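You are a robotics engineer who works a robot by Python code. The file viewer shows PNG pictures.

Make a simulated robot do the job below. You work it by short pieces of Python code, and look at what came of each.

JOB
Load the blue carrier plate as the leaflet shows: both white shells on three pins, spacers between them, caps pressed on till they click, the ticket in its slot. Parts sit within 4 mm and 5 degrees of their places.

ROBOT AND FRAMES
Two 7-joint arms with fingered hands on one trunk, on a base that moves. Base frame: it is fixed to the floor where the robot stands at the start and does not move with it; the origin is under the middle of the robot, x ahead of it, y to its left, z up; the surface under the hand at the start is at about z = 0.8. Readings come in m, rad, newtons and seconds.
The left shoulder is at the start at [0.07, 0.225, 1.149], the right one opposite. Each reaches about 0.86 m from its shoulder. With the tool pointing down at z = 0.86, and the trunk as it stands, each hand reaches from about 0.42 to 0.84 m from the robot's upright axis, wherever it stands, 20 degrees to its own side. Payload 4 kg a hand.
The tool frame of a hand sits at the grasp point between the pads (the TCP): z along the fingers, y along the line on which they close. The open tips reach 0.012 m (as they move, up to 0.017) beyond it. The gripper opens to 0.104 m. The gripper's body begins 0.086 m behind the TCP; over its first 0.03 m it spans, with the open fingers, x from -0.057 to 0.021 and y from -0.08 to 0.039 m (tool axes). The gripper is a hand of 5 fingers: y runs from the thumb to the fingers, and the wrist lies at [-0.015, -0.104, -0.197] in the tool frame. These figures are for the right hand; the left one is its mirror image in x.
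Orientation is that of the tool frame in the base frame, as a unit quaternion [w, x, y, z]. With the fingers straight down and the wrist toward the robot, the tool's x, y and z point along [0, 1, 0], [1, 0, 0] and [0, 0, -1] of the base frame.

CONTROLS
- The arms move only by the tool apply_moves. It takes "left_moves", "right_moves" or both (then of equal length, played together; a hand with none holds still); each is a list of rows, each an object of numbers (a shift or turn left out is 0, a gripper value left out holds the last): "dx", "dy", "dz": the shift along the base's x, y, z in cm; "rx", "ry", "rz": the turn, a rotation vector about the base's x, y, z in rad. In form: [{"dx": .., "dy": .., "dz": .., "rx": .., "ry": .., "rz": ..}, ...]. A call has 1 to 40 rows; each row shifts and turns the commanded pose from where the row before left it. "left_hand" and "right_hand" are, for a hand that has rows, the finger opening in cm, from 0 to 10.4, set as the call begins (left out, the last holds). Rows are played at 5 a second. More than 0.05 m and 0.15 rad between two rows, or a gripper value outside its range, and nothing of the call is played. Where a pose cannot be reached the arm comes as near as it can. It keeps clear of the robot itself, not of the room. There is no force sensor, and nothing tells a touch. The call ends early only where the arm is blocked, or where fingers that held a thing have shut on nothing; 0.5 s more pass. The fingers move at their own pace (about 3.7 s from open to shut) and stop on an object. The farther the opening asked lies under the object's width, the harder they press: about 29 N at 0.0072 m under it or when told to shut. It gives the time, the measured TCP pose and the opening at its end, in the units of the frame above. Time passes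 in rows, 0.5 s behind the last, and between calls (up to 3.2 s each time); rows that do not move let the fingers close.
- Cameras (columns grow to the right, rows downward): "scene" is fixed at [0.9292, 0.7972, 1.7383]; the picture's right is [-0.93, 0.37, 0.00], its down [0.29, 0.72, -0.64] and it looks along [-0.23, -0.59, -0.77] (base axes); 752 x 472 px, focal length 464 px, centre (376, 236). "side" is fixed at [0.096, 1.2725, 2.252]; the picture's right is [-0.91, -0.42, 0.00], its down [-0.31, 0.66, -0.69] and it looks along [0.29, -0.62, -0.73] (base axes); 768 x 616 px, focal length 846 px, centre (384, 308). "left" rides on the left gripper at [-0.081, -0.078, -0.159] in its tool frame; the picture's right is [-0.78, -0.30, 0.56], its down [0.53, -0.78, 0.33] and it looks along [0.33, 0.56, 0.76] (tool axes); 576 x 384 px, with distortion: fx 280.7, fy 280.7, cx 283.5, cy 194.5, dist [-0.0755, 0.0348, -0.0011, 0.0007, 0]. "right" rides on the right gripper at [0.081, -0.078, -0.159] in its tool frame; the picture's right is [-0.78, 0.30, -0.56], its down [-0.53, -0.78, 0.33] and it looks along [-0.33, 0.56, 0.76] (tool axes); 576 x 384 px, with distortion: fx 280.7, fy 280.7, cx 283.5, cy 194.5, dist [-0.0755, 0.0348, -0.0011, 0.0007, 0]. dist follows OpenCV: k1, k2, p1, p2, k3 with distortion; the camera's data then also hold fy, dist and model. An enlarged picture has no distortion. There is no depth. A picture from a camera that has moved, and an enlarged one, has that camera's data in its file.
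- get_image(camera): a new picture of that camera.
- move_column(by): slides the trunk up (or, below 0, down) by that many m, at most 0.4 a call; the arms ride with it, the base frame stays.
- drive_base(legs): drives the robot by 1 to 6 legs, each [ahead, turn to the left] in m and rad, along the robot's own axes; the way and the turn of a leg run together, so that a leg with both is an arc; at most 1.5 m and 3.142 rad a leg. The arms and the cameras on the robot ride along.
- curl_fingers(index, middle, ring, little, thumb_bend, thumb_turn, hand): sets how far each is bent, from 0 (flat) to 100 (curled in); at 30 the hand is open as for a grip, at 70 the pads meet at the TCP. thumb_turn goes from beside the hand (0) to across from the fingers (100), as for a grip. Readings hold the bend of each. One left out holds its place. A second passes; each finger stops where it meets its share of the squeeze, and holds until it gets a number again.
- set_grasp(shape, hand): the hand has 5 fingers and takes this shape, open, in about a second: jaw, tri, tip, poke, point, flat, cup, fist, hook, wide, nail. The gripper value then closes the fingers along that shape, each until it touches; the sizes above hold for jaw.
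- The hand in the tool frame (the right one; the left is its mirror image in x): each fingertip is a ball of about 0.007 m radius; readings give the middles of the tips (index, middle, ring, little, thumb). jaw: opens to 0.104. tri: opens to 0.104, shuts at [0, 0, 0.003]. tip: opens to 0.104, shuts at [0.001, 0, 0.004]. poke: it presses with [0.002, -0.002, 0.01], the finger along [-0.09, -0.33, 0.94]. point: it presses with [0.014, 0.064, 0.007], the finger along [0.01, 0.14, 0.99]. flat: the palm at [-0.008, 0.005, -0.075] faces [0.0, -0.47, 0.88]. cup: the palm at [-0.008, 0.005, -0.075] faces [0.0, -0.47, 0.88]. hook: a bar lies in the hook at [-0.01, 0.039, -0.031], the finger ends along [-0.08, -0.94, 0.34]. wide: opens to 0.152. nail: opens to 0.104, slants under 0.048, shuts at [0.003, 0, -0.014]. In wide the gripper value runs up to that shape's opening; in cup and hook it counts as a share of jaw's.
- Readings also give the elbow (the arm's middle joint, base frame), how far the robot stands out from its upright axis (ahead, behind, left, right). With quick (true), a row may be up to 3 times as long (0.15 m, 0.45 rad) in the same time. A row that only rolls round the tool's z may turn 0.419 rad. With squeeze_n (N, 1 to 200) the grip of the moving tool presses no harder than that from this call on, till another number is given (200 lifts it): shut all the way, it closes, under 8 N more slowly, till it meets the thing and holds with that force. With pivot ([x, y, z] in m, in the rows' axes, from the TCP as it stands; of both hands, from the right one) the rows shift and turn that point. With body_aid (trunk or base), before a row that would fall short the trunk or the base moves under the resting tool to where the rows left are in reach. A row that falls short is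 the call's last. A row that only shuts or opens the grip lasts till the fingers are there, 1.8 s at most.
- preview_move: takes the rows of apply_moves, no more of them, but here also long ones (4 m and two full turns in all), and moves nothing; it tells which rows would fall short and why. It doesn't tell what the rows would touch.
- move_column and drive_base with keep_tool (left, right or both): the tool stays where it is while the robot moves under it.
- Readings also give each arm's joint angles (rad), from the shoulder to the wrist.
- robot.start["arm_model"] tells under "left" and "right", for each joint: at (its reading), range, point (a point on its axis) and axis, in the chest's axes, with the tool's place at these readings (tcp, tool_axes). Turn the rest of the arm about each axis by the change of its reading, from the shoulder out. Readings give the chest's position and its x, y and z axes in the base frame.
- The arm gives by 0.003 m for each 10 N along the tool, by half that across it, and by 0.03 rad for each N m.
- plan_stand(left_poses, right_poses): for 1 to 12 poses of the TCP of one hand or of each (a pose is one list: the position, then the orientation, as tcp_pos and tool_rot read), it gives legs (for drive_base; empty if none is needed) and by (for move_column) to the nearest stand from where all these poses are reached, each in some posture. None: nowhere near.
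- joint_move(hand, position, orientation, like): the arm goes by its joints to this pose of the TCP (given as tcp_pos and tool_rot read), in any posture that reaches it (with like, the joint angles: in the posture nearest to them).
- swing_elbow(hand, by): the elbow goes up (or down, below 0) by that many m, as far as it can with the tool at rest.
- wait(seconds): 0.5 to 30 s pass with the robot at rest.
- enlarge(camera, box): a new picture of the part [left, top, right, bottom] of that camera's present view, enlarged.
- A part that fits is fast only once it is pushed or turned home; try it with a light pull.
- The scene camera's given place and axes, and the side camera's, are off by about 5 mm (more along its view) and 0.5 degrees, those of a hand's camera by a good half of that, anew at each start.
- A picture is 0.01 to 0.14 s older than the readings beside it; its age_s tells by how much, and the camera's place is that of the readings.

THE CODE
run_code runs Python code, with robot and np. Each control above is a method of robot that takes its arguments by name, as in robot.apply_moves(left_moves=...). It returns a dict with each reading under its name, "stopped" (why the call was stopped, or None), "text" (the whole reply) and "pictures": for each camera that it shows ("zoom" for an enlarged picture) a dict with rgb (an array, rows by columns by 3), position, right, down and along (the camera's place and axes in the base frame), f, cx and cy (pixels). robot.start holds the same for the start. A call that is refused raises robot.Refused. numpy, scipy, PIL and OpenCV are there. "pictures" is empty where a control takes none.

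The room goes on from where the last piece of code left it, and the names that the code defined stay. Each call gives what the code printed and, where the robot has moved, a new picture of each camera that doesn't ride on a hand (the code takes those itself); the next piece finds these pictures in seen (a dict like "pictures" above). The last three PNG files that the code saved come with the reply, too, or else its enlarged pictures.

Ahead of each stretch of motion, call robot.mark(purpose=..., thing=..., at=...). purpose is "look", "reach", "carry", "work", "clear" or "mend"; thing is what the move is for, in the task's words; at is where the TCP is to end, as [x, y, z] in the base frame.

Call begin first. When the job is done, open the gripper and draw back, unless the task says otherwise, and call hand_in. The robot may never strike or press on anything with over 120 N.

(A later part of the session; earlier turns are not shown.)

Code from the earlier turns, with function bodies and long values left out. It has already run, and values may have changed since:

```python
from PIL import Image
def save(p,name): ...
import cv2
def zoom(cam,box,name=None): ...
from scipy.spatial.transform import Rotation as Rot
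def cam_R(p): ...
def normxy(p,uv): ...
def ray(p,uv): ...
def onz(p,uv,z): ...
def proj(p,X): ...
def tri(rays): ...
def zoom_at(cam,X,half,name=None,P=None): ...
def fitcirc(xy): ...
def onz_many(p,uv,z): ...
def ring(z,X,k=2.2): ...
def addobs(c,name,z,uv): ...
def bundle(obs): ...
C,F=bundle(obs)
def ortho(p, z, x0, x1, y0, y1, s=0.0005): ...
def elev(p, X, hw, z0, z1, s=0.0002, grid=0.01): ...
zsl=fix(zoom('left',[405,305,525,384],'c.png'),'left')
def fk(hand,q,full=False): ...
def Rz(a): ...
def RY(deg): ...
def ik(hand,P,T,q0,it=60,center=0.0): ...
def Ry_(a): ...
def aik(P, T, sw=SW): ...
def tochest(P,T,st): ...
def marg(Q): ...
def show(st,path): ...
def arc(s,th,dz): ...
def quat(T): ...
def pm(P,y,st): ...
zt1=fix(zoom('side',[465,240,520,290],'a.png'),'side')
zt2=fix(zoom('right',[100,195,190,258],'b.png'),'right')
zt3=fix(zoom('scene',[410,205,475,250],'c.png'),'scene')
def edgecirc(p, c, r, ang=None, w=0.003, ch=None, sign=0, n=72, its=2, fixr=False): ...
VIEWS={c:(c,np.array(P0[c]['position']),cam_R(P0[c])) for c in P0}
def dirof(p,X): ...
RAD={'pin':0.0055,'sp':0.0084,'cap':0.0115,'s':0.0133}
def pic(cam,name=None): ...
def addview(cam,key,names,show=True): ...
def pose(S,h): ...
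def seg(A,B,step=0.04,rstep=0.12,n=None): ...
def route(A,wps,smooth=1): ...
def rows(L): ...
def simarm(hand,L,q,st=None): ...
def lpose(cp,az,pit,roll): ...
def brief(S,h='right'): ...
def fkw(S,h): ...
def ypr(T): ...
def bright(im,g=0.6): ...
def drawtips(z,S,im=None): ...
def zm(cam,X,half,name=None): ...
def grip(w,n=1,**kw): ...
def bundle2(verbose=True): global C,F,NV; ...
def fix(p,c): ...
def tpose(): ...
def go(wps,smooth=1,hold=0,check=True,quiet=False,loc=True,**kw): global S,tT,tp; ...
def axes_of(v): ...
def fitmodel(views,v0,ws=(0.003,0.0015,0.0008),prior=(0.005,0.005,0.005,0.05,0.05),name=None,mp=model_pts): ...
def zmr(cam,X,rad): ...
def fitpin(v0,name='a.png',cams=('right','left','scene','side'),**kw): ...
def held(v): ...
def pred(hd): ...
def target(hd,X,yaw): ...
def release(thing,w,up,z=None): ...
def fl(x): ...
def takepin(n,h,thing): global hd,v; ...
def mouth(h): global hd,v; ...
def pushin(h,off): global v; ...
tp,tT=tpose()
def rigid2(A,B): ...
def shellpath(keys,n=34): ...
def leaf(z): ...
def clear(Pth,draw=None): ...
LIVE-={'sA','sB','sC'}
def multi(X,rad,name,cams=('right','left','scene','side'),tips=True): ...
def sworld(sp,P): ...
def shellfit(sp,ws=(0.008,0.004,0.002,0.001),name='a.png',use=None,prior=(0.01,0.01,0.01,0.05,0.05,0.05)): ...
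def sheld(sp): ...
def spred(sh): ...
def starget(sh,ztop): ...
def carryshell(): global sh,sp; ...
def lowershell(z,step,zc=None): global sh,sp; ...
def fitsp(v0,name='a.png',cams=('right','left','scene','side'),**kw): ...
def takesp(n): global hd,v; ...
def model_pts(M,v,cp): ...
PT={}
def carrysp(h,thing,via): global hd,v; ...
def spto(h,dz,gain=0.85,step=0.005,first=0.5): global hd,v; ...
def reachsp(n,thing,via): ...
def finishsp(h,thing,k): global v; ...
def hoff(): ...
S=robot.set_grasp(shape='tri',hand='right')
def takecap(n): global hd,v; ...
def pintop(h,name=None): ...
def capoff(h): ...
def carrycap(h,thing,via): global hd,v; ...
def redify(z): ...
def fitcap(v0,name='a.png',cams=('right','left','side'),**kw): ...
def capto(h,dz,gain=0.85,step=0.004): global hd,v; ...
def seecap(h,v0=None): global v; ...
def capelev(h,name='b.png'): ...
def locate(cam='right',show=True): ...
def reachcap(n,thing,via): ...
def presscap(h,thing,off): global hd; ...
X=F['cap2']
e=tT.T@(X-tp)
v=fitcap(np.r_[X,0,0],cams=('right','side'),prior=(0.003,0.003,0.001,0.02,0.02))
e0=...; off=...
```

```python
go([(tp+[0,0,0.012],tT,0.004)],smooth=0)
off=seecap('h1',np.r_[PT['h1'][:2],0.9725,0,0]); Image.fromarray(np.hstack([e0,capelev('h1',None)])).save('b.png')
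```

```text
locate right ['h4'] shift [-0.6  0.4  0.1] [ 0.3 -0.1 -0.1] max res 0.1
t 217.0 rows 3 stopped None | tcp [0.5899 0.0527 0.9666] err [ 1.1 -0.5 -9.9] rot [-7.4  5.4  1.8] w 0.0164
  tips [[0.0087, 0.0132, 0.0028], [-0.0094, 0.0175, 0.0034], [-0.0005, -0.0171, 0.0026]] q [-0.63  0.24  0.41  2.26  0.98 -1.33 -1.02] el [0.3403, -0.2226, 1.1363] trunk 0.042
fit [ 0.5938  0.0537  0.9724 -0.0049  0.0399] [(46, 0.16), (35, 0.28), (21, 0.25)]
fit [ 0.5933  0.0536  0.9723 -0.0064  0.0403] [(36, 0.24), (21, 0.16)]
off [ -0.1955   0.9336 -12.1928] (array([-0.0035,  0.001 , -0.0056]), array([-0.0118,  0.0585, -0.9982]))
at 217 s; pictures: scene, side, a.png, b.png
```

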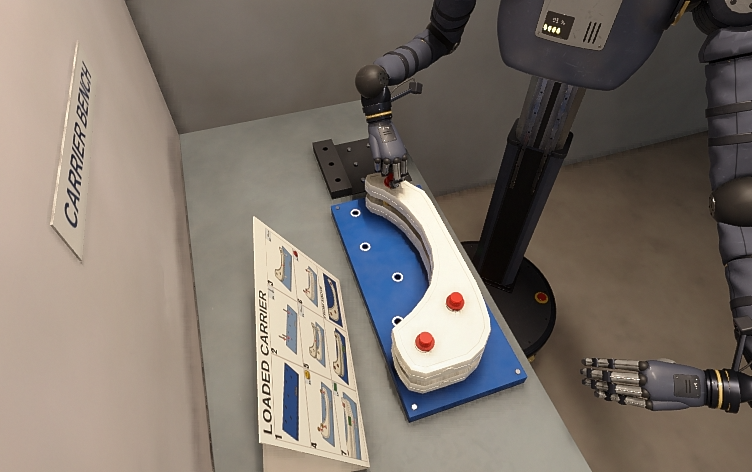

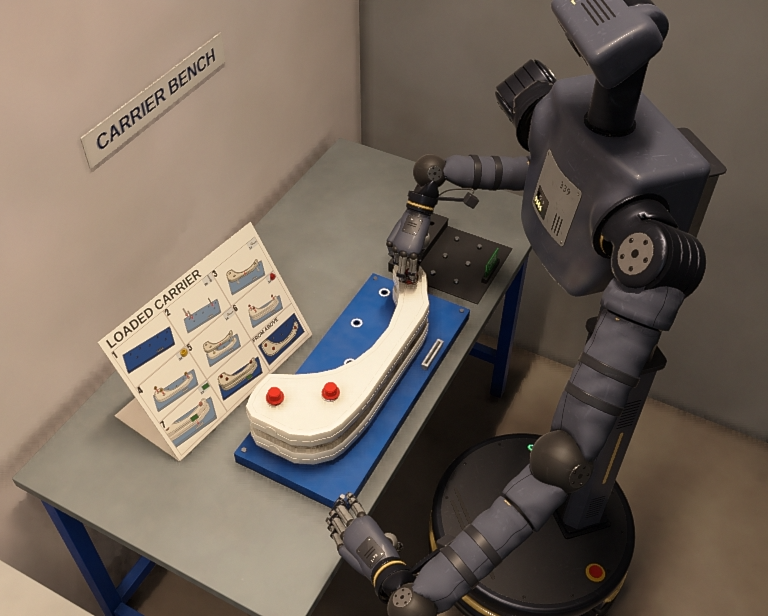

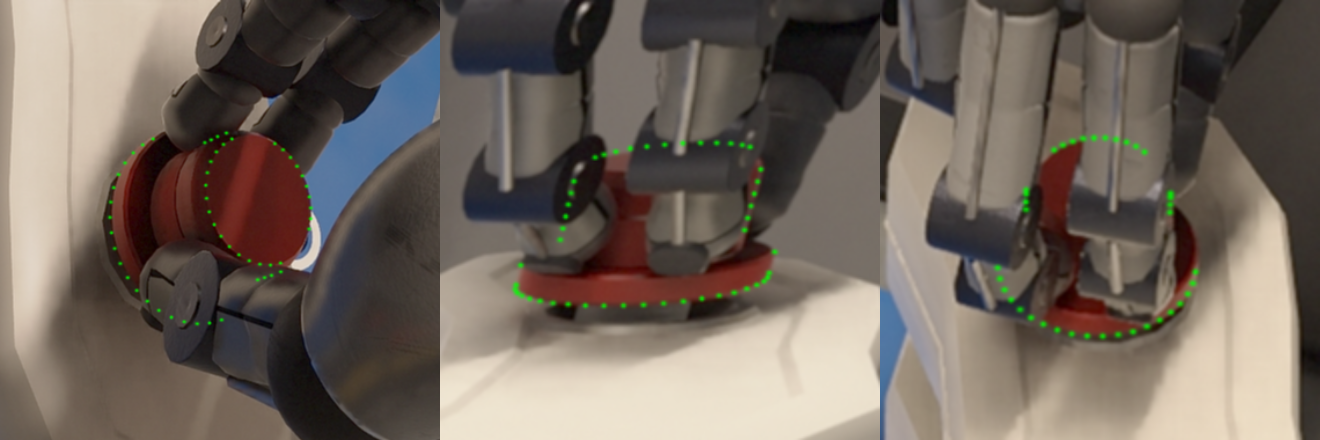

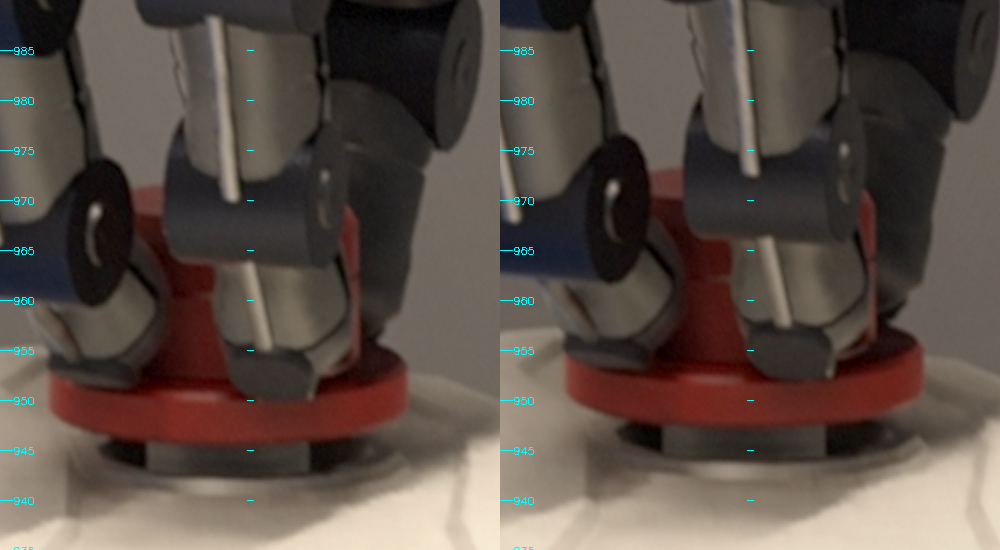

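```python
go([(tp+[0,-0.0008,-0.0075],tT,0.0038)],smooth=0,loc=False,quiet=True)
off=seecap('h1',np.r_[PT['h1'][:2],0.9705,0,0]); assert off[2]<-0.013
release('third cap',4.2,0.04); locate(show=False); tp,tT=tpose(); locate('left')
fitcap(np.r_[PT['h1'][:2],0.9705,0,0],cams=('left','side','scene'),name=None)
def refix(z,key):
    c,o,R0=VIEWS[key]; e=C[c]+NV.get(key,0); q=dict(z); q['position']=o+R0@e[:3]; q['right'],q['down'],q['along']=(R0@Rot.from_rotvec(e[3:]).as_matrix()).T; return q
a1,a2,a3,a4=refix(zt1,'side'),refix(zt2,'right'),refix(zt3,'scene'),refix(zsl,'left')
TK=np.array([tri([ray(a1,a),ray(a2,b)])[0] for a,b in [((315,314),(165,79)),((453,98),(454,252))]]); print('ticket top',TK,TK.mean(0))
SL=np.array([tri([ray(a3,a),ray(a4,b)])[0] for a,b in [((260,112),(446,175)),((311,99),(490,247)),((449,345),(108,345)),((396,360),(77,277))]]); print(SL,SL.mean(0))
c=SL.mean(0); zs_=zmr('scene',c,0.04); zd_=zmr('side',c,0.04)
Image.fromarray(np.vstack([bright(ortho(z,c[2],c[0]-0.012,c[0]+0.012,c[1]-0.05,c[1]+0.05,0.00008),0.7) for z in(a4,zs_,zd_)])).save('b.png')
multi(c+[0,0,0.03],0.08,'c.png',cams=('left','scene'),tips=False)
```

```text
t 218.0 rows 2 stopped None | tcp [0.5901 0.0522 0.9636] err [0.3 0.4 4.5] rot [ 7.4 -3.3 -1.8] w 0.0172
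fit [ 0.5949  0.0526  0.9703 -0.      0.0106] [(46, 0.09), (33, 0.33), (16, 0.34)]
fit [ 0.5946  0.053   0.9705 -0.0029  0.0098] [(36, 0.29), (16, 0.19)]
off [  1.05     1.048  -14.0185] (array([-0.0046,  0.001 , -0.0068]), array([-0.0184,  0.0353, -0.9992]))
t 219.9 rows 3 stopped None | tcp [0.589  0.0497 1.0002] err [-1.1 -2.6 -3.4] rot [-4.   2.3 -0.8] w 0.0423
fit [ 0.5937  0.0513  0.9703  0.0006 -0.0063] [(46, 0.15), (27, 0.22), (28, 0.25)]
ticket top [[ 0.4811 -0.1488  0.8608]
 [ 0.4777 -0.2185  0.8606]] [ 0.4794 -0.1837  0.8607]
[[0.5007 0.1056 0.8487]
 [0.487  0.1064 0.8488]
 [0.491  0.1879 0.8483]
 [0.5047 0.1872 0.848 ]] [0.4959 0.1468 0.8485]
at 220 s; pictures: scene, side, a.png, b.png, c.png
```

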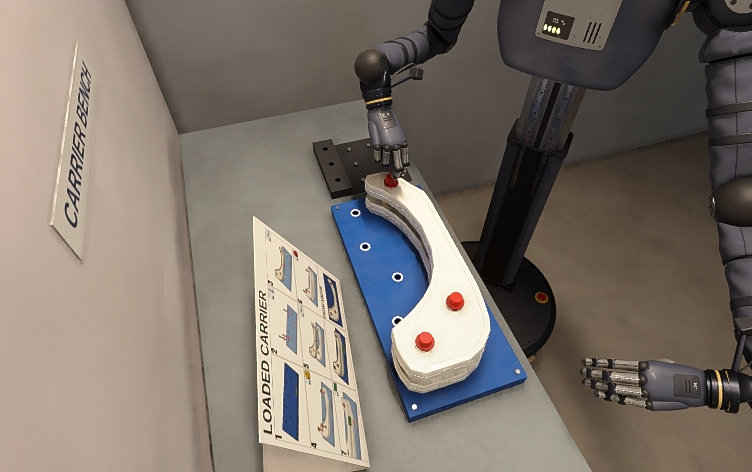

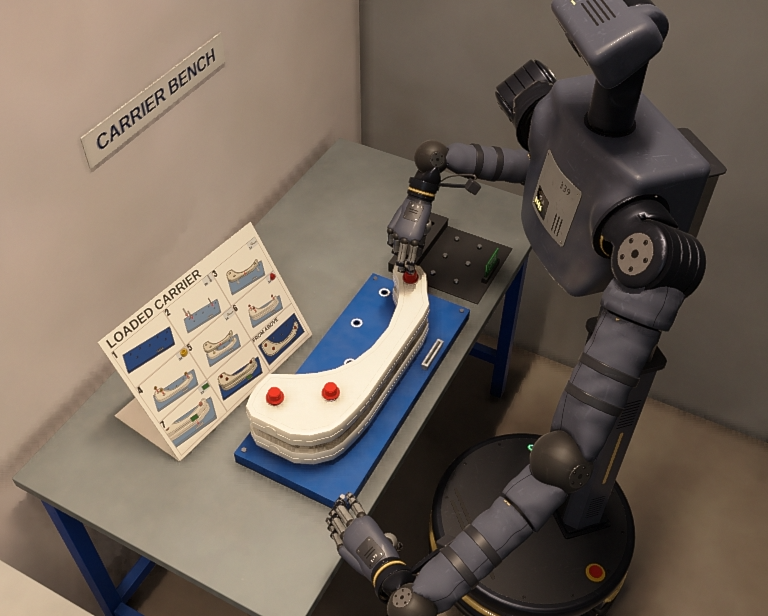

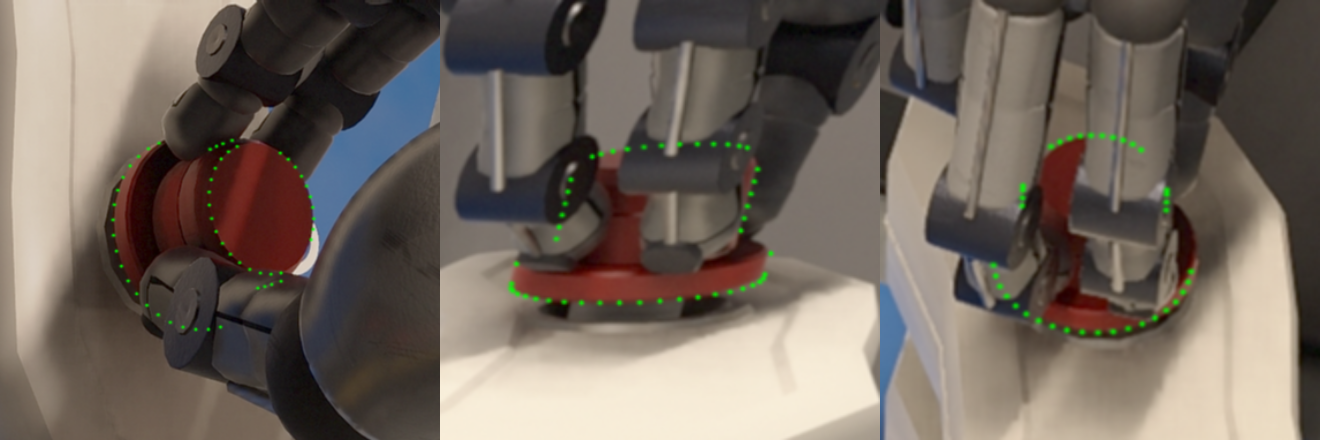

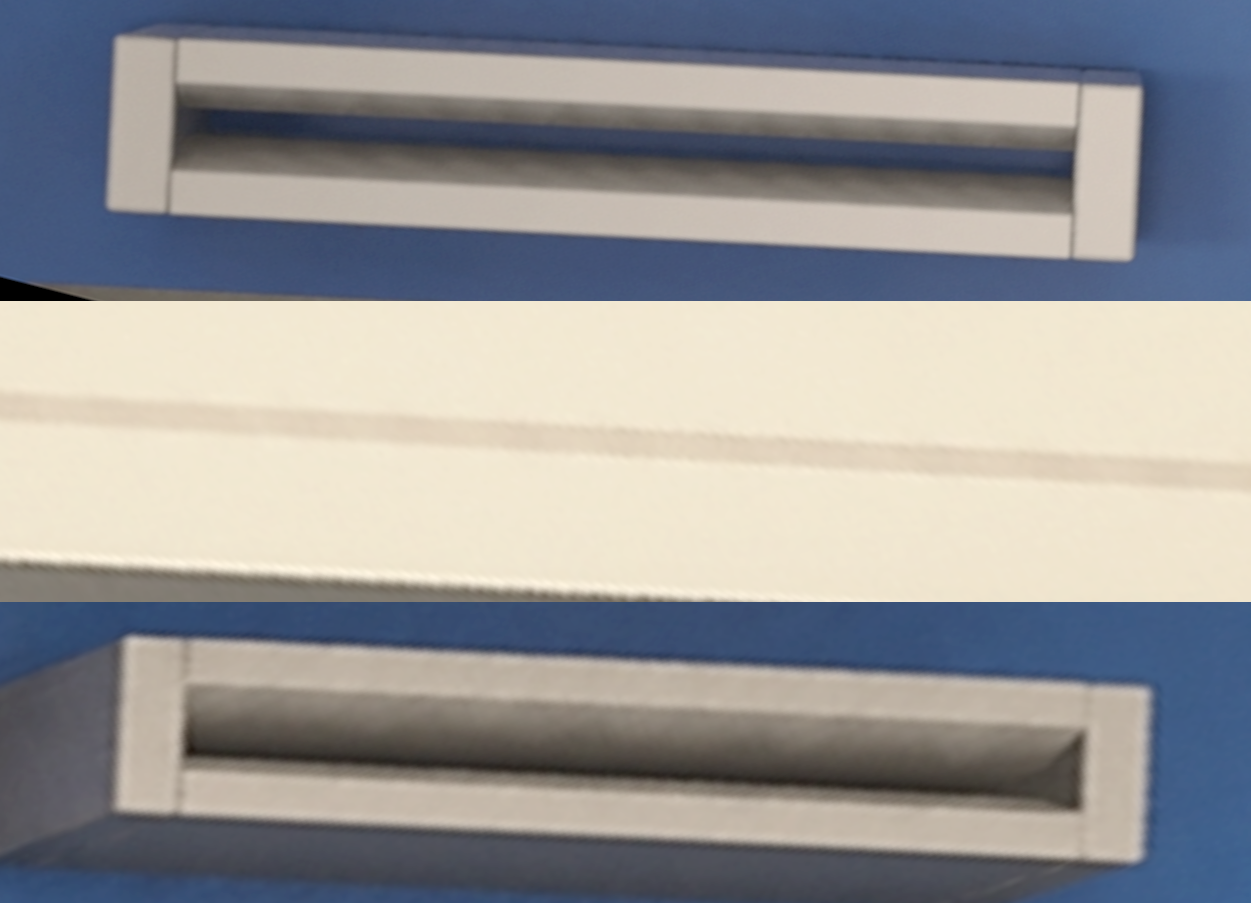

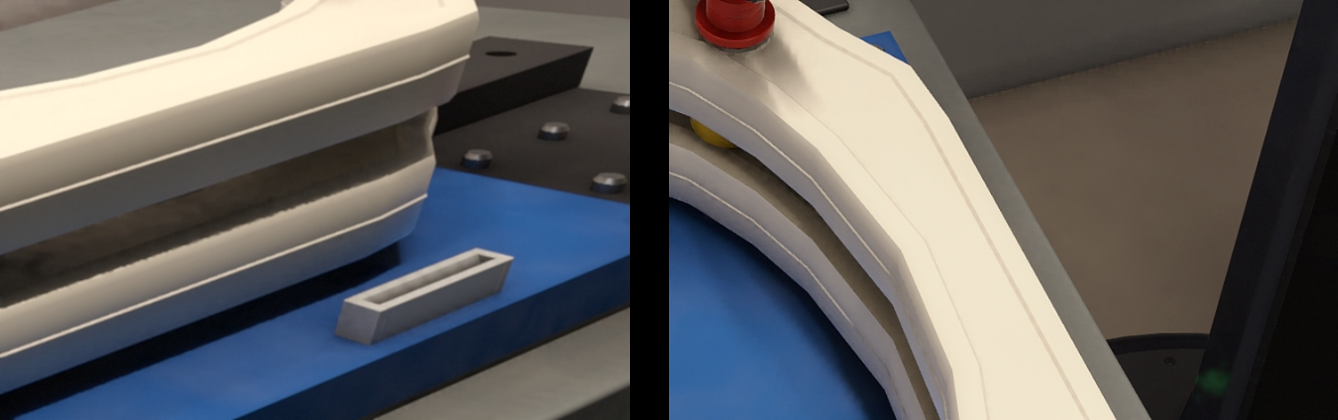

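```python
SC=np.array([0.4960,0.1467,0.8492]); TC=TK.mean(0)
robot.mark(purpose='reach',thing='ticket',at=fl(TC-[0,0,0.012]))
S=robot.curl_fingers(index=73,middle=73,hand='right'); print(S['stopped'],S['right_fingertips'],S['right_bend'],S['right_shape'],S['right_gripper_width'])
locate(show=False); tp,tT=tpose(); locate('left'); multi(tp+[0,0,0.02],0.06,'a.png',cams=('right','left'))
def Rx_(d): return Rot.from_rotvec([np.radians(d),0,0]).as_matrix()
TT=RY(177.2)@Rx_(25)
L=route(tpose(),[((0.53,-0.10,0.97),RY(145)@Rx_(15),0.045,0.14),(TC+[0,0,0.03],TT,0.045,0.14),(TC+[0,0,-0.012],TT),(TC+[0,0,0.045],TT,0.06),(SC+[-0.015,0,0.056],TT,0.1),(SC+[0,0,0.024],TT)],0)
print(len(L),robot.preview_move(right_moves=rows(L))['text'])
```

```text
None [[0.0058, 0.0023, 0.0007], [-0.0113, 0.002, -0.0012], [-0.0256, -0.0067, -0.0559], [-0.0348, -0.0082, -0.0618], [-0.0005, -0.0292, 0.0034]] [72.0, 73.0, 95.0, 97.0, 55.0, 100.0] fingers 0.0183
22 every row is in reach
right fingertips at the last pose, as now bent (base frame): [[0.494, 0.145, 0.872], [0.495, 0.161, 0.874], [0.481, 0.175, 0.928], [0.479, 0.186, 0.934], [0.524, 0.148, 0.884]]
at 221 s; pictures: scene, side, a.png
```

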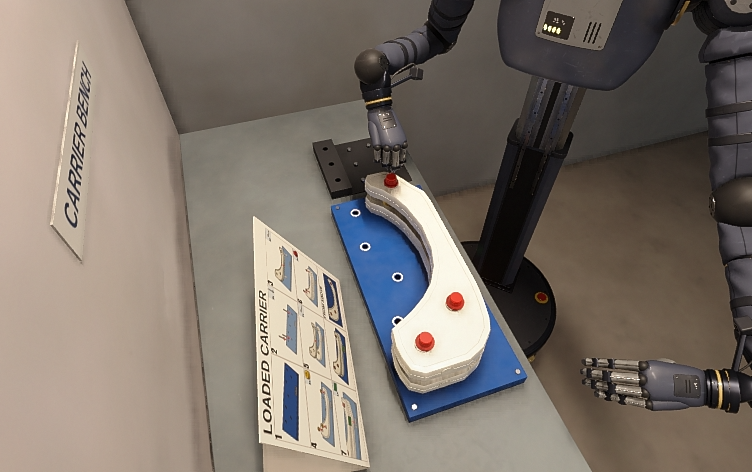

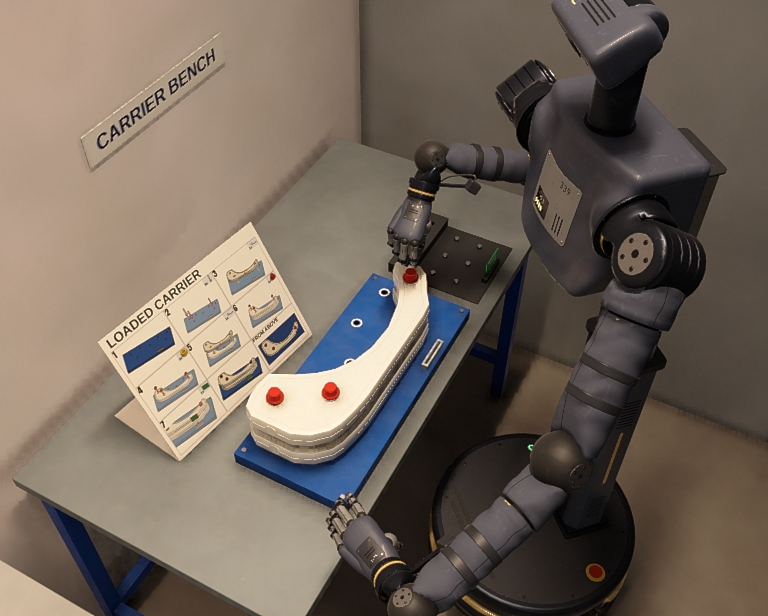

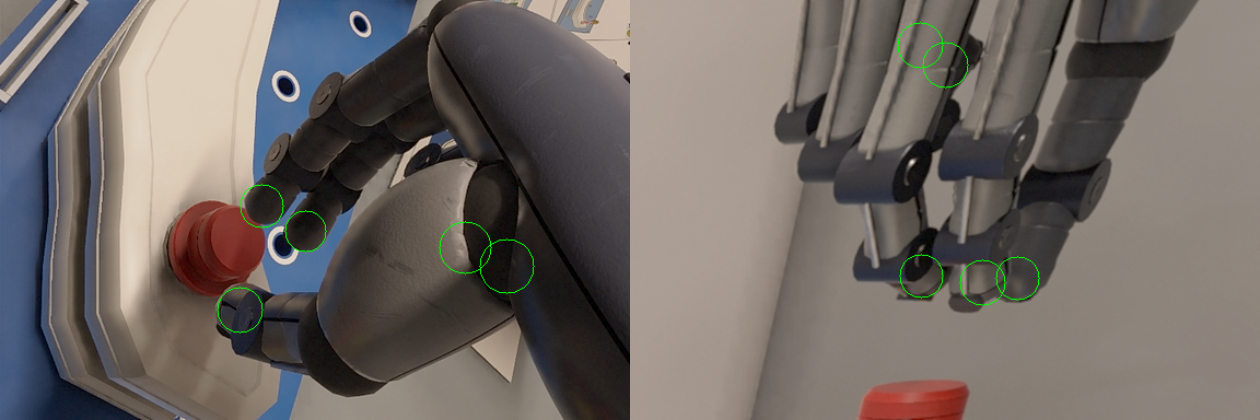

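```python
S=robot.curl_fingers(index=75.5,middle=74.3,thumb_bend=57,hand='right'); print(S['stopped'],S['right_fingertips'],S['right_bend'])
tips=np.array(S['right_fingertips']); ft=0.63*tips[0]+0.37*tips[1]; thd=np.degrees(np.arcsin((0.003-ft[2])/0.0145)); print(ft,thd)
assert 18<thd<35
TT=RY(177.2)@Rx_(thd); NT=Rz(np.radians(-2.8))@[1,0,0]
def tkpose(gap,dz): return TC-NT*(0.008+gap)+[0,0,dz]-TT@ft
locate(show=False)
go([((0.535,-0.09,0.975),RY(140)@Rx_(14),0.045,0.14),(tkpose(0.005,0.045),TT,0.045,0.14),(tkpose(0.005,0.018),TT,0.014)],smooth=1,loc=False)
multi(TC+[0,0,0.01],0.06,'a.png',cams=('right','scene','side')); pic('right','b.png')
```

```text
None [[0.005, -0.0034, -0.0039], [-0.0113, -0.0013, -0.0045], [-0.0256, -0.0067, -0.0559], [-0.0348, -0.0082, -0.0618], [0.0003, -0.0267, 0.0026]] [75.0, 74.0, 95.0, 97.0, 58.0, 100.0]
[-0.001  -0.0026 -0.0041] 29.417670096540675
t 225.6 rows 15 stopped None | tcp [ 0.467  -0.1811  0.8756] err [0.9 3.  1.8] rot [-3.2 -4.9 -1.4] w 0.0091
  tips [[0.005, -0.0034, -0.0039], [-0.0113, -0.0013, -0.0045], [-0.0256, -0.0067, -0.0559], [-0.0348, -0.0082, -0.0618], [0.0003, -0.0267, 0.0026]] q [-1.16  0.04  0.43  2.17  0.51 -1.21 -2.74] el [0.2075, -0.2553, 1.2532] trunk 0.042
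at 226 s; pictures: scene, side, a.png, b.png
```

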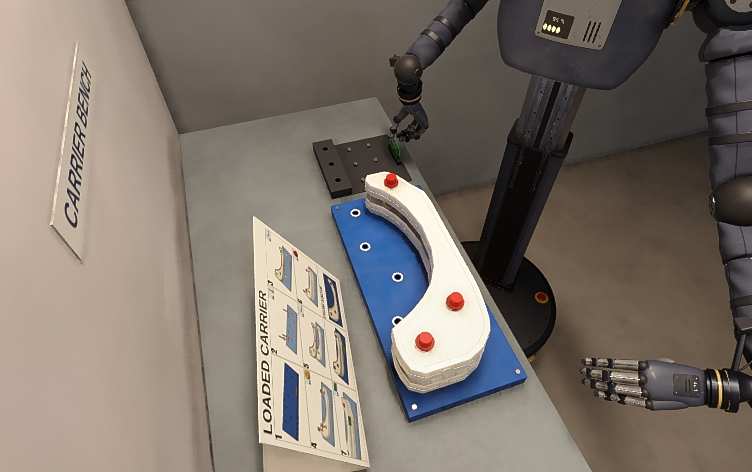

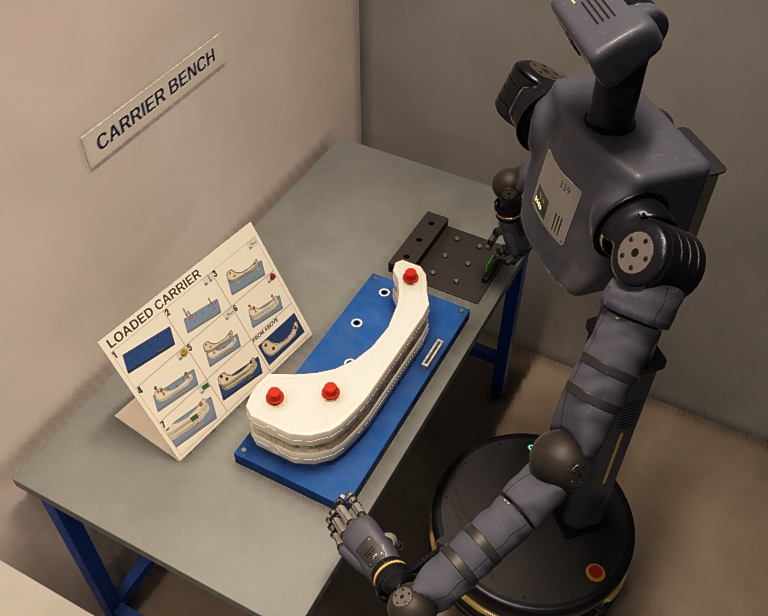

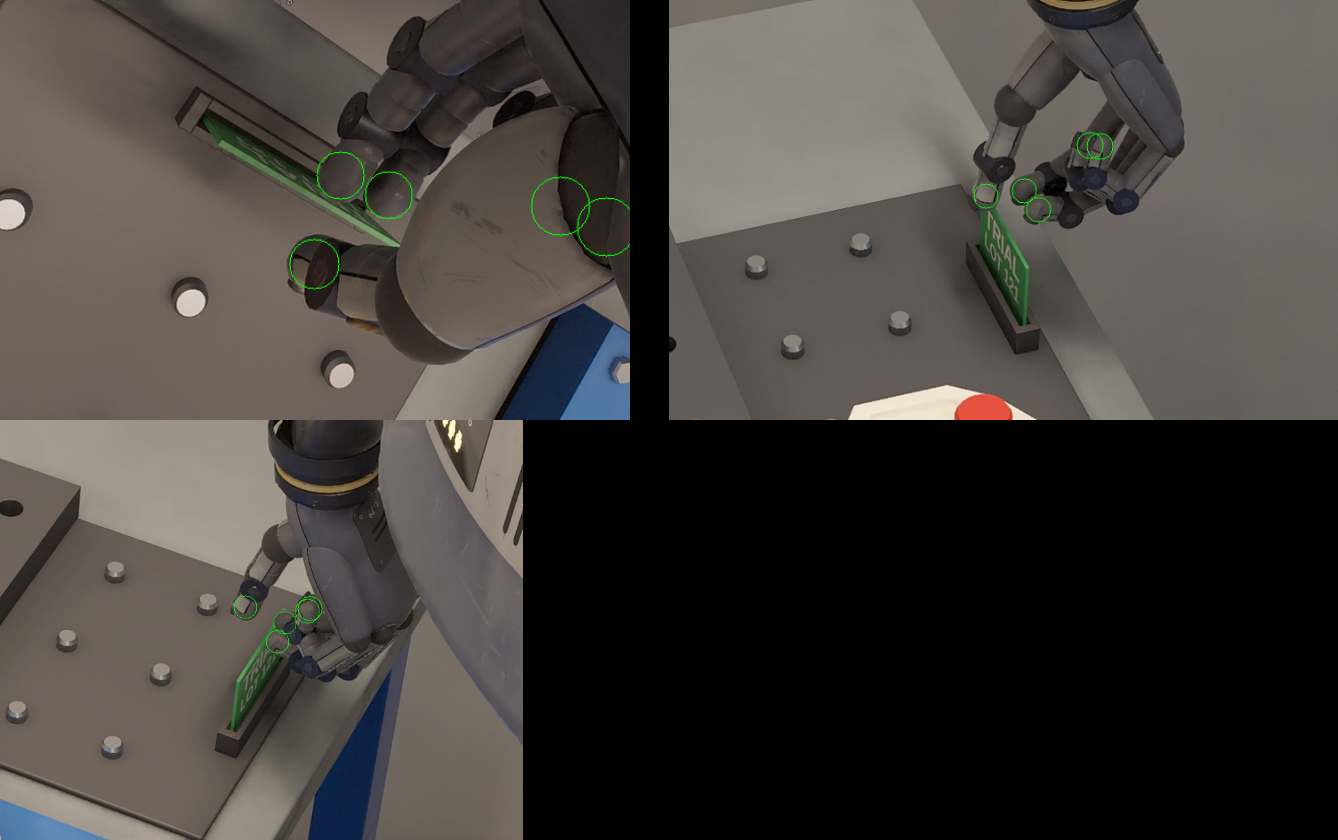

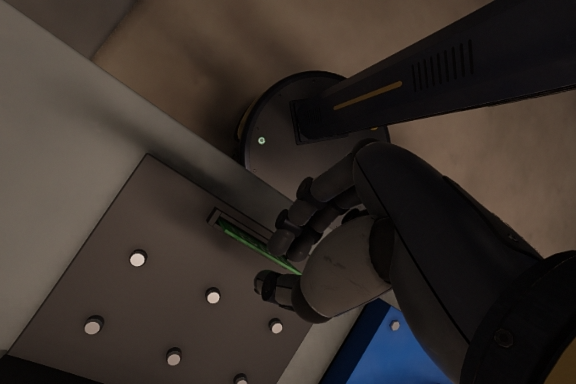

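```python
RAD['u']=0.005
for i,n in enumerate(['sp0','sp1','sp2','cap1','cap2','x']):
    X=np.r_[F[n][:2],0.814] if n!='x' else np.r_[2*F['cap1'][:2]-F['cap2'][:2],0.814]; rs=[]
    for cam in('scene','side'):
        z=zmr(cam,X,0.02); c,r,e=edgecirc(z,X,0.005,w=0.0015,sign=-1); d=c-z['position']; rs.append((z['position'],d/np.linalg.norm(d))); print(n,cam,r,e,end=' | ')
    Y,e=tri(rs); print(Y,((Y-X)*1000).round(1),round(e[0]*1000,2))
    z=zmr('right',X,0.02); print('    right',edgecirc(z,X,0.005,w=0.003,sign=-1,its=3))
```

```text
sp0 scene 0.00498 0.147 | sp0 side 0.00501 0.112 | [ 0.605  -0.1199  0.8138] [ 0.  -0.3 -0.2] 0.14
    right (array([ 0.6057, -0.1171,  0.814 ]), np.float64(0.00501), 0.082)
sp1 scene 0.00499 0.165 | sp1 side 0.00501 0.118 | [ 0.6015 -0.19    0.8138] [ 0.1 -0.3 -0.2] 0.11
    right (array([ 0.6021, -0.1876,  0.814 ]), np.float64(0.00505), 0.017)
sp2 scene 0.005 0.194 | sp2 side 0.00502 0.12 | [ 0.598  -0.2599  0.8139] [ 0.1 -0.2 -0.1] 0.16
    right (array([ 0.5984, -0.2581,  0.814 ]), np.float64(0.00505), 0.021)
cap1 scene 0.00506 0.198 | cap1 side 0.00503 0.126 | [ 0.5394 -0.1869  0.8138] [ 0.  -0.4 -0.2] 0.15
    right (array([ 0.5396, -0.1843,  0.814 ]), np.float64(0.00506), 0.022)
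cap2 scene 0.00499 0.168 | cap2 side 0.00502 0.092 | [ 0.5359 -0.2569  0.8138] [ 0.  -0.4 -0.2] 0.16
    right (array([ 0.5359, -0.2548,  0.814 ]), np.float64(0.00506), 0.012)
x scene 0.00692 0.261 | x side 0.00503 0.089 | [ 0.5429 -0.1166  0.814 ] [-0.  -0.1 -0. ] 0.14
    right (array([ 0.5434, -0.1138,  0.814 ]), np.float64(0.00506), 0.024)
at 226 s; pictures: 2319_zoom.png, 2321_zoom.png, 2323_zoom.png
```

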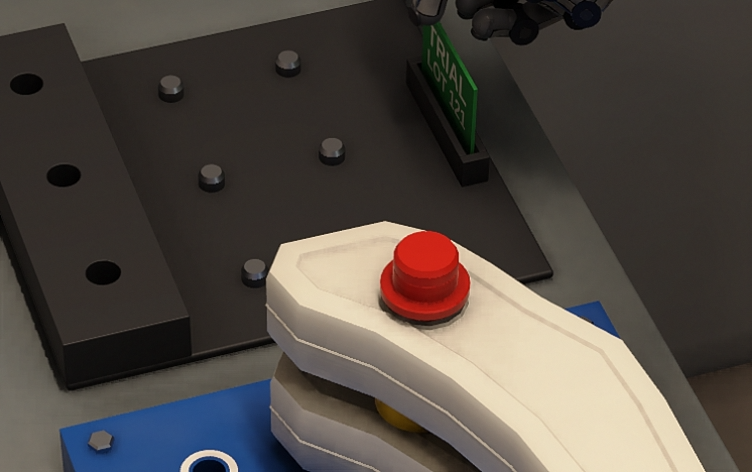

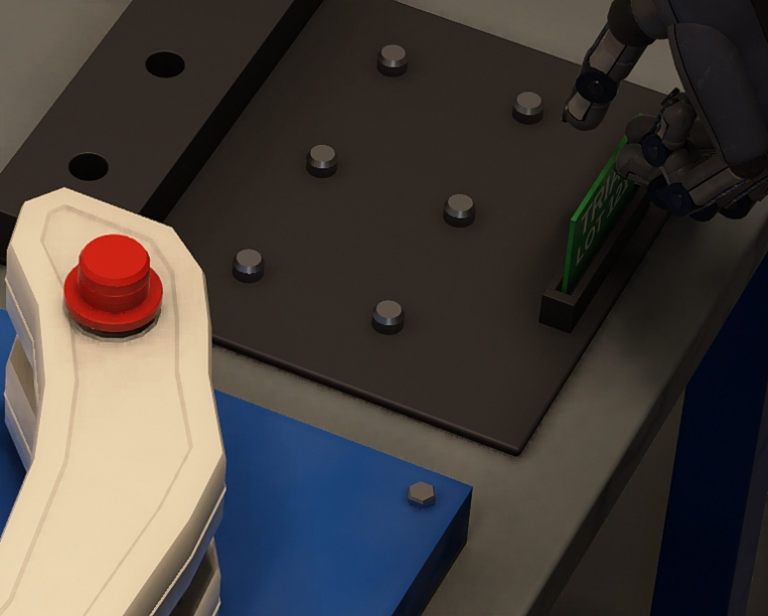

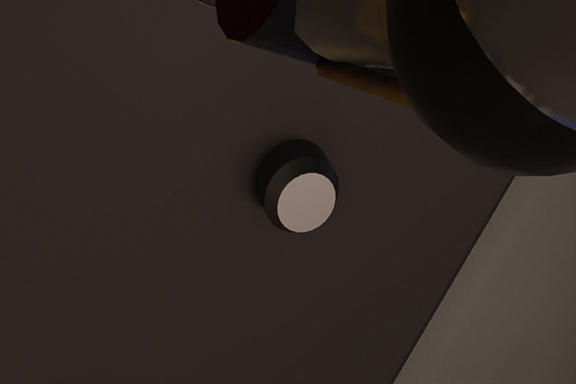

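```python
for i,p in enumerate([(0.605,-0.1198),(0.6015,-0.1899),(0.598,-0.2598),(0.5394,-0.1868),(0.5359,-0.2568),(0.5429,-0.1167)]): F['u%d'%i]=np.r_[p,0.8139]; LIVE.add('u%d'%i)
locate(); tp,tT=tpose()
def tiprel():
    t=np.array(S['right_fingertips'])[[0,1,4]]@tT.T+tp-TC; return ((t@Rz(np.radians(-2.8)))*1000).round(1).tolist()
print(tiprel())
TT=RY(174.5)@Rx_(27)
go([(tkpose(0.004,0.008),TT),(tkpose(0.003,-0.004),TT),(tkpose(0.0015,-0.013),TT)],smooth=0,squeeze_n=10); print(tiprel())
multi(TC,0.04,'a.png',cams=('right','scene','side'))
```

```text
locate right ['u1', 'u2', 'u3', 'u4', 'u5'] shift [ 0.4 -1.9 -1.5] [ 0.9 -0.7 -1.6] max res 1.0
[[-11.1, -4.9, 18.4], [-13.2, 11.4, 17.9], [12.4, -0.2, 24.3]]
locate right ['u3', 'u4', 'u5'] shift [ 0.6 -0.4 -0.2] [ 0.3 -0.3 -0.6] max res 0.6
t 226.5 rows 3 stopped None | tcp [ 0.469  -0.1852  0.8427] err [-0.3 -1.  -0.1] rot [ 2.6 -2.5  0.5] w 0.0099
  tips [[0.005, -0.0034, -0.0039], [-0.0113, -0.0013, -0.0045], [-0.0256, -0.0067, -0.0559], [-0.0348, -0.0082, -0.0618], [0.0003, -0.0267, 0.0026]] q [-1.11  0.15  0.37  2.05  0.56 -1.18 -2.65] el [0.2381, -0.2694, 1.2467] trunk 0.042
[[-9.3, -7.1, -13.0], [-10.7, 9.3, -13.4], [14.6, -3.5, -8.2]]
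at 227 s; pictures: scene, side, a.png
```

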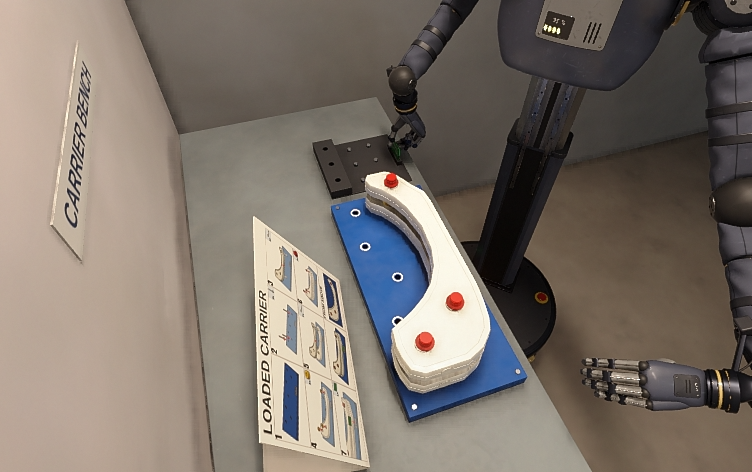

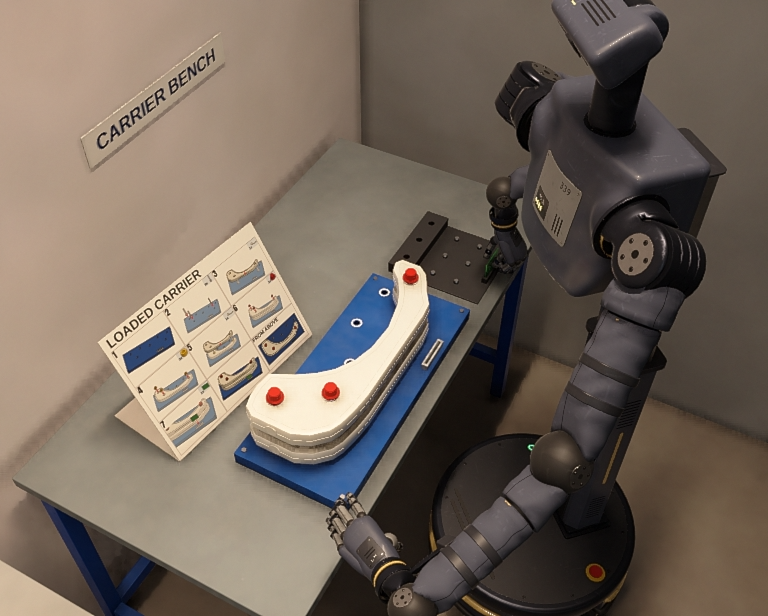

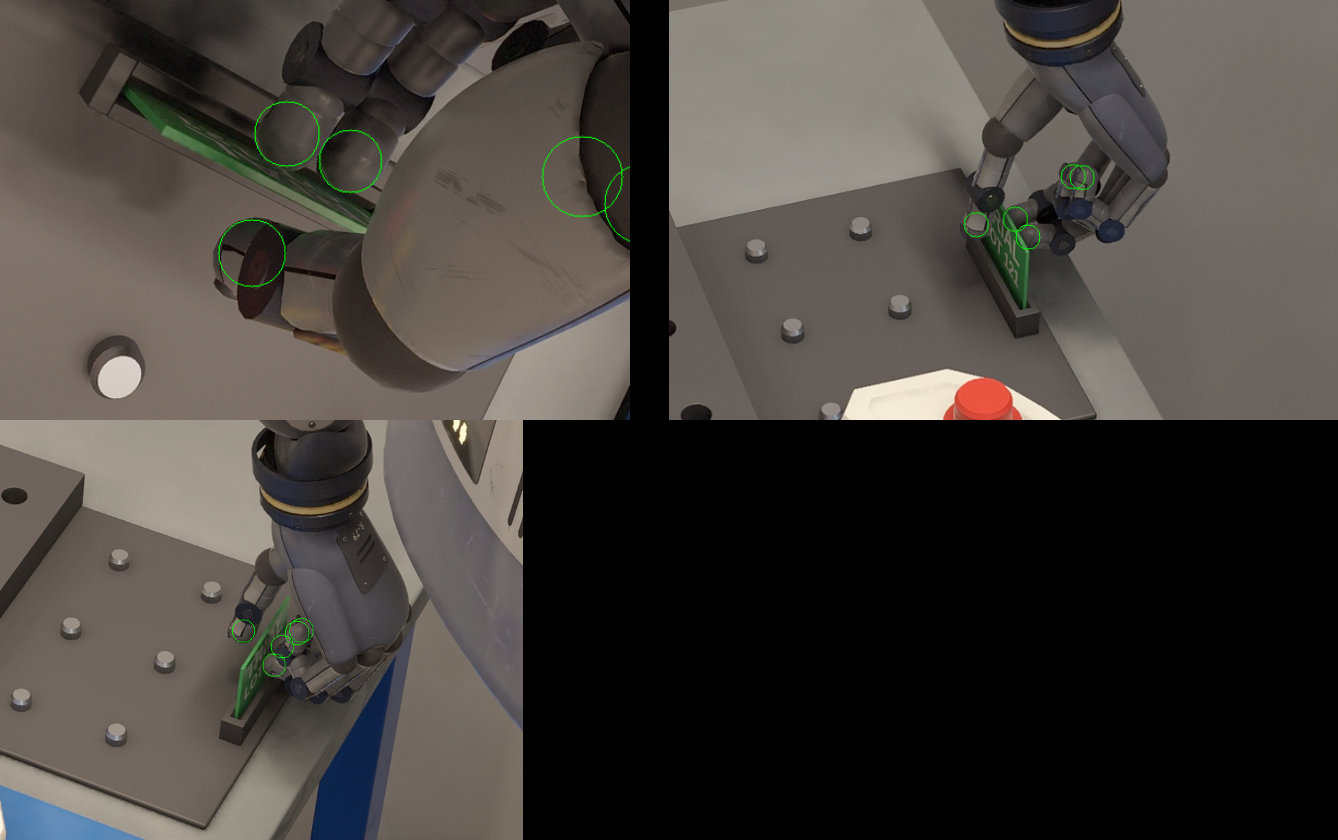

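```python
TH=0.0547
def greenify(z):
    a=z['rgb'].astype(float); r=(a[...,1]-np.maximum(a[...,0],a[...,2]))/(a[...,1]+np.maximum(a[...,0],a[...,2])+8); m=np.clip((r+0.04)/0.2,0,1)
    q=dict(z); q['rgb']=np.stack([255*m**(1/0.6),30+0*m,30+0*m],-1).astype(np.uint8); return q
def boxsil(o,R,cp,dims=(0.001,0.035),H=None,n=14,edges=None):
    # origin: middle of the top edge; silhouette edges of the box
    H=H or TH; lo=np.array([-dims[0],-dims[1],-H]); hi=np.array([dims[0],dims[1],0]); c=R.T@(cp-o); P=[];Tn=[]
    for ax in(1,2):
        b=[a for a in range(3) if a!=ax]
        for s0 in(0,1):
            for s1 in(0,1):
                f0=c[b[0]]>hi[b[0]] if s0 else c[b[0]]<lo[b[0]]; f1=c[b[1]]>hi[b[1]] if s1 else c[b[1]]<lo[b[1]]
                if f0==f1: continue
                if edges=='top' and ax==1 and s1==0: continue
                for t in np.linspace(0.03 if not(edges=='top' and ax==2) else 0.38,0.97,n):
                    p=np.zeros(3); p[ax]=lo[ax]+t*(hi[ax]-lo[ax]); p[b[0]]=(lo,hi)[s0][b[0]]; p[b[1]]=(lo,hi)[s1][b[1]]; P.append(o+R@p); Tn.append(R[:,ax])
    return np.array(P),np.array(Tn)
def fittk(tk,cams,edges=None,name='a.png',ws=(0.003,0.0015,0.0008),prior=(0.004,0.004,0.004,0.08,0.08,0.08)):
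    def mp(M,v,cp):
        R=Rot.from_rotvec(v[3:]).as_matrix(); P,Tn=boxsil(tk[0],tk[1],cp,edges=edges); return (P-tk[0])@R.T+v[:3],Tn@R.T
    c=tk[0]-[0,0,0.03]; zs=[zmr(k,c,0.05) for k in cams]
    x=fitmodel([(greenify(z),0) for z in zs],np.r_[tk[0],0,0,0],ws=ws,prior=prior,mp=mp); out=[]
    for z in zs:
        im=bright(z['rgb'])
        for p in proj(z,mp(0,x,z['position'])[0]): cv2.circle(im,(int(round(p[0]*8)),int(round(p[1]*8))),6,(255,0,255),-1,cv2.LINE_AA,3)
        u=proj(z,c).astype(int); r=int(min(0.055*z['f']/((c-z['position'])@z['along']),im.shape[0]*0.6))
        out.append(cv2.resize(cv2.getRectSubPix(im,(2*r,2*r),(float(np.clip(u[0],0,im.shape[1]-1)),float(np.clip(u[1],0,im.shape[0]-1)))),(520,520)))
    if name: Image.fromarray(np.hstack(out)).save(name)
    t=(x[:3],Rot.from_rotvec(x[3:]).as_matrix()@tk[1]); print('ticket turn deg',np.degrees(Rot.from_matrix(RS.T@t[1]).as_rotvec()).round(1)); return t
RS=Rz(np.radians(-2.85))
tk0=fittk((TC,RS),('right','scene','side'),edges='top',name=None)
go([(tp+[0.0017,0,0],tT)],smooth=0,quiet=True); print(tiprel())
S=robot.curl_fingers(thumb_bend=72,hand='right'); print(S['stopped'],S['right_fingertips'],S['right_bend']); locate(); tp,tT=tpose(); print(tiprel())
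tk=fittk(tk0,('right','scene','side'),edges='top')
```

```text
fit [ 0.4793 -0.1835  0.8621  0.0333 -0.0042  0.0027] [(23, 0.13), (30, 0.23), (40, 0.14)]
ticket turn deg [ 1.9 -0.1  0.2]
t 227.2 rows 1 stopped None | tcp [ 0.4714 -0.1859  0.8423] err [ 0.7 -0.7 -0.3] rot [1.  0.8 0.3] w 0.0099
[[-6.8, -7.7, -13.3], [-8.2, 8.7, -13.7], [17.1, -4.1, -8.5]]
None [[0.0053, -0.0039, -0.0033], [-0.0109, -0.0015, -0.003], [-0.0256, -0.0067, -0.0559], [-0.0348, -0.0082, -0.0618], [0.0003, -0.0158, 0.0035]] [75.0, 74.0, 95.0, 97.0, 69.0, 100.0]
locate right ['u3', 'u4', 'u5'] shift [ 0.1 -1.5  0.6] [-0.6  0.2  1.1] max res 0.9
[[-7.4, -7.8, -11.7], [-8.7, 8.5, -13.0], [6.5, -3.4, -12.3]]
fit [ 0.4773 -0.1821  0.8625 -0.0227 -0.0468  0.0068] [(21, 0.09), (32, 0.16), (36, 0.14)]
ticket turn deg [ 0.7 -2.9  0.6]
at 228 s; pictures: scene, side, a.png
```

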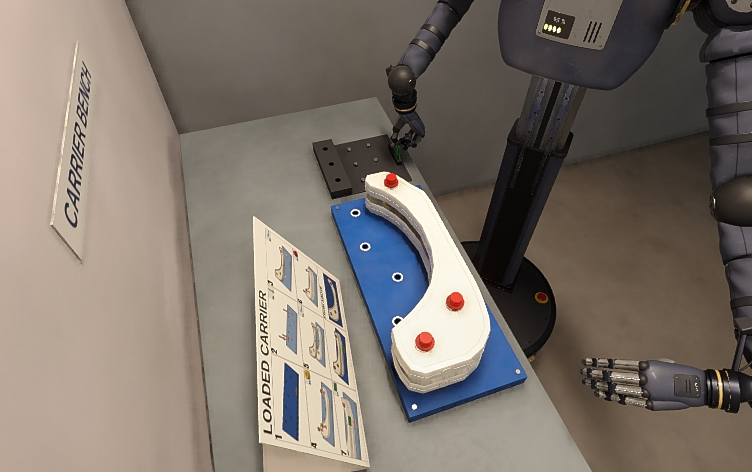

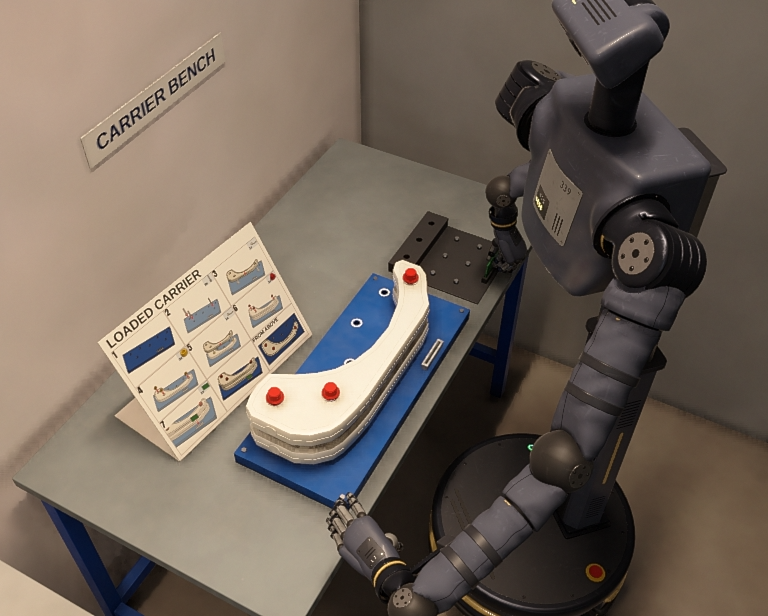

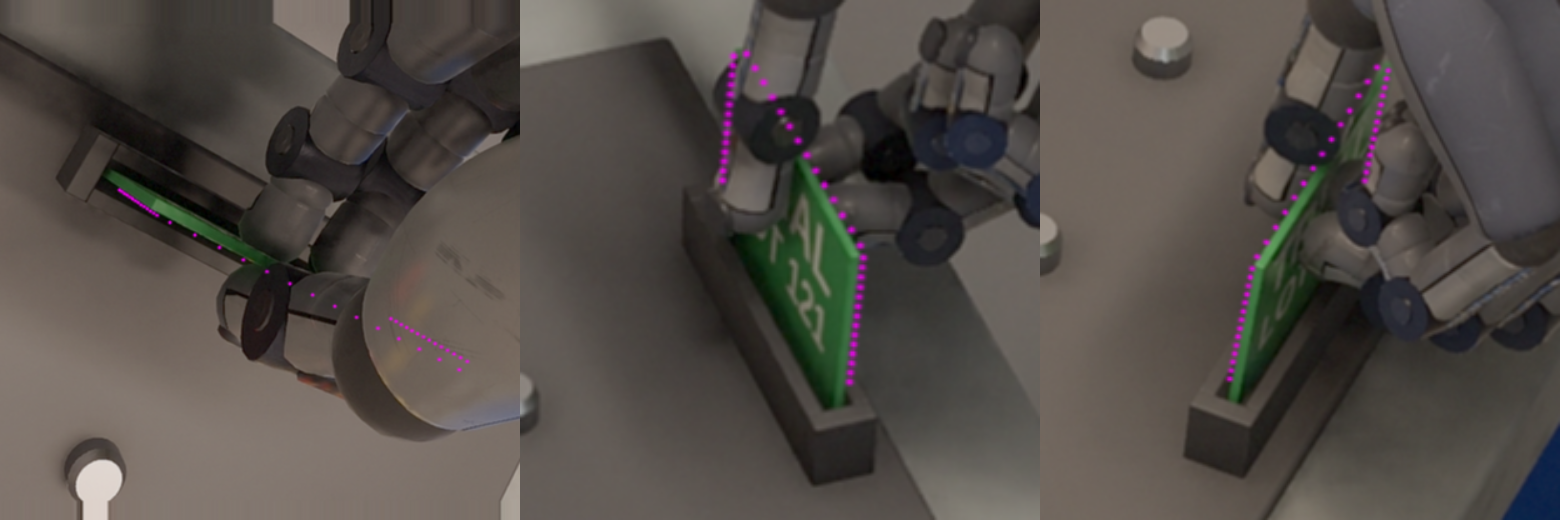

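```python
print(tp, ypr(tT)); print(tk)
```

```text
[ 0.4701 -0.1856  0.8443] (np.float64(174.57), array([452.9, -39.9]))
(array([ 0.4773, -0.1821,  0.8625]), array([[ 0.9979,  0.0391, -0.0507],
       [-0.0397,  0.9992, -0.0107],
       [ 0.0503,  0.0127,  0.9987]]))
at 228 s; pictures: none, as the robot has not moved
```

```python
multi(TC-[0,0,0.02],0.07,'a.png')
pic('right','b.png'); pic('left','c.png')
print(LIVE)
```

```text
{'u1', 'u5', 'u0', 'h3', 'u2', 'u4', 'h4', 'h0', 'h2', 'u3'}
at 228 s; pictures: a.png, b.png, c.png
```

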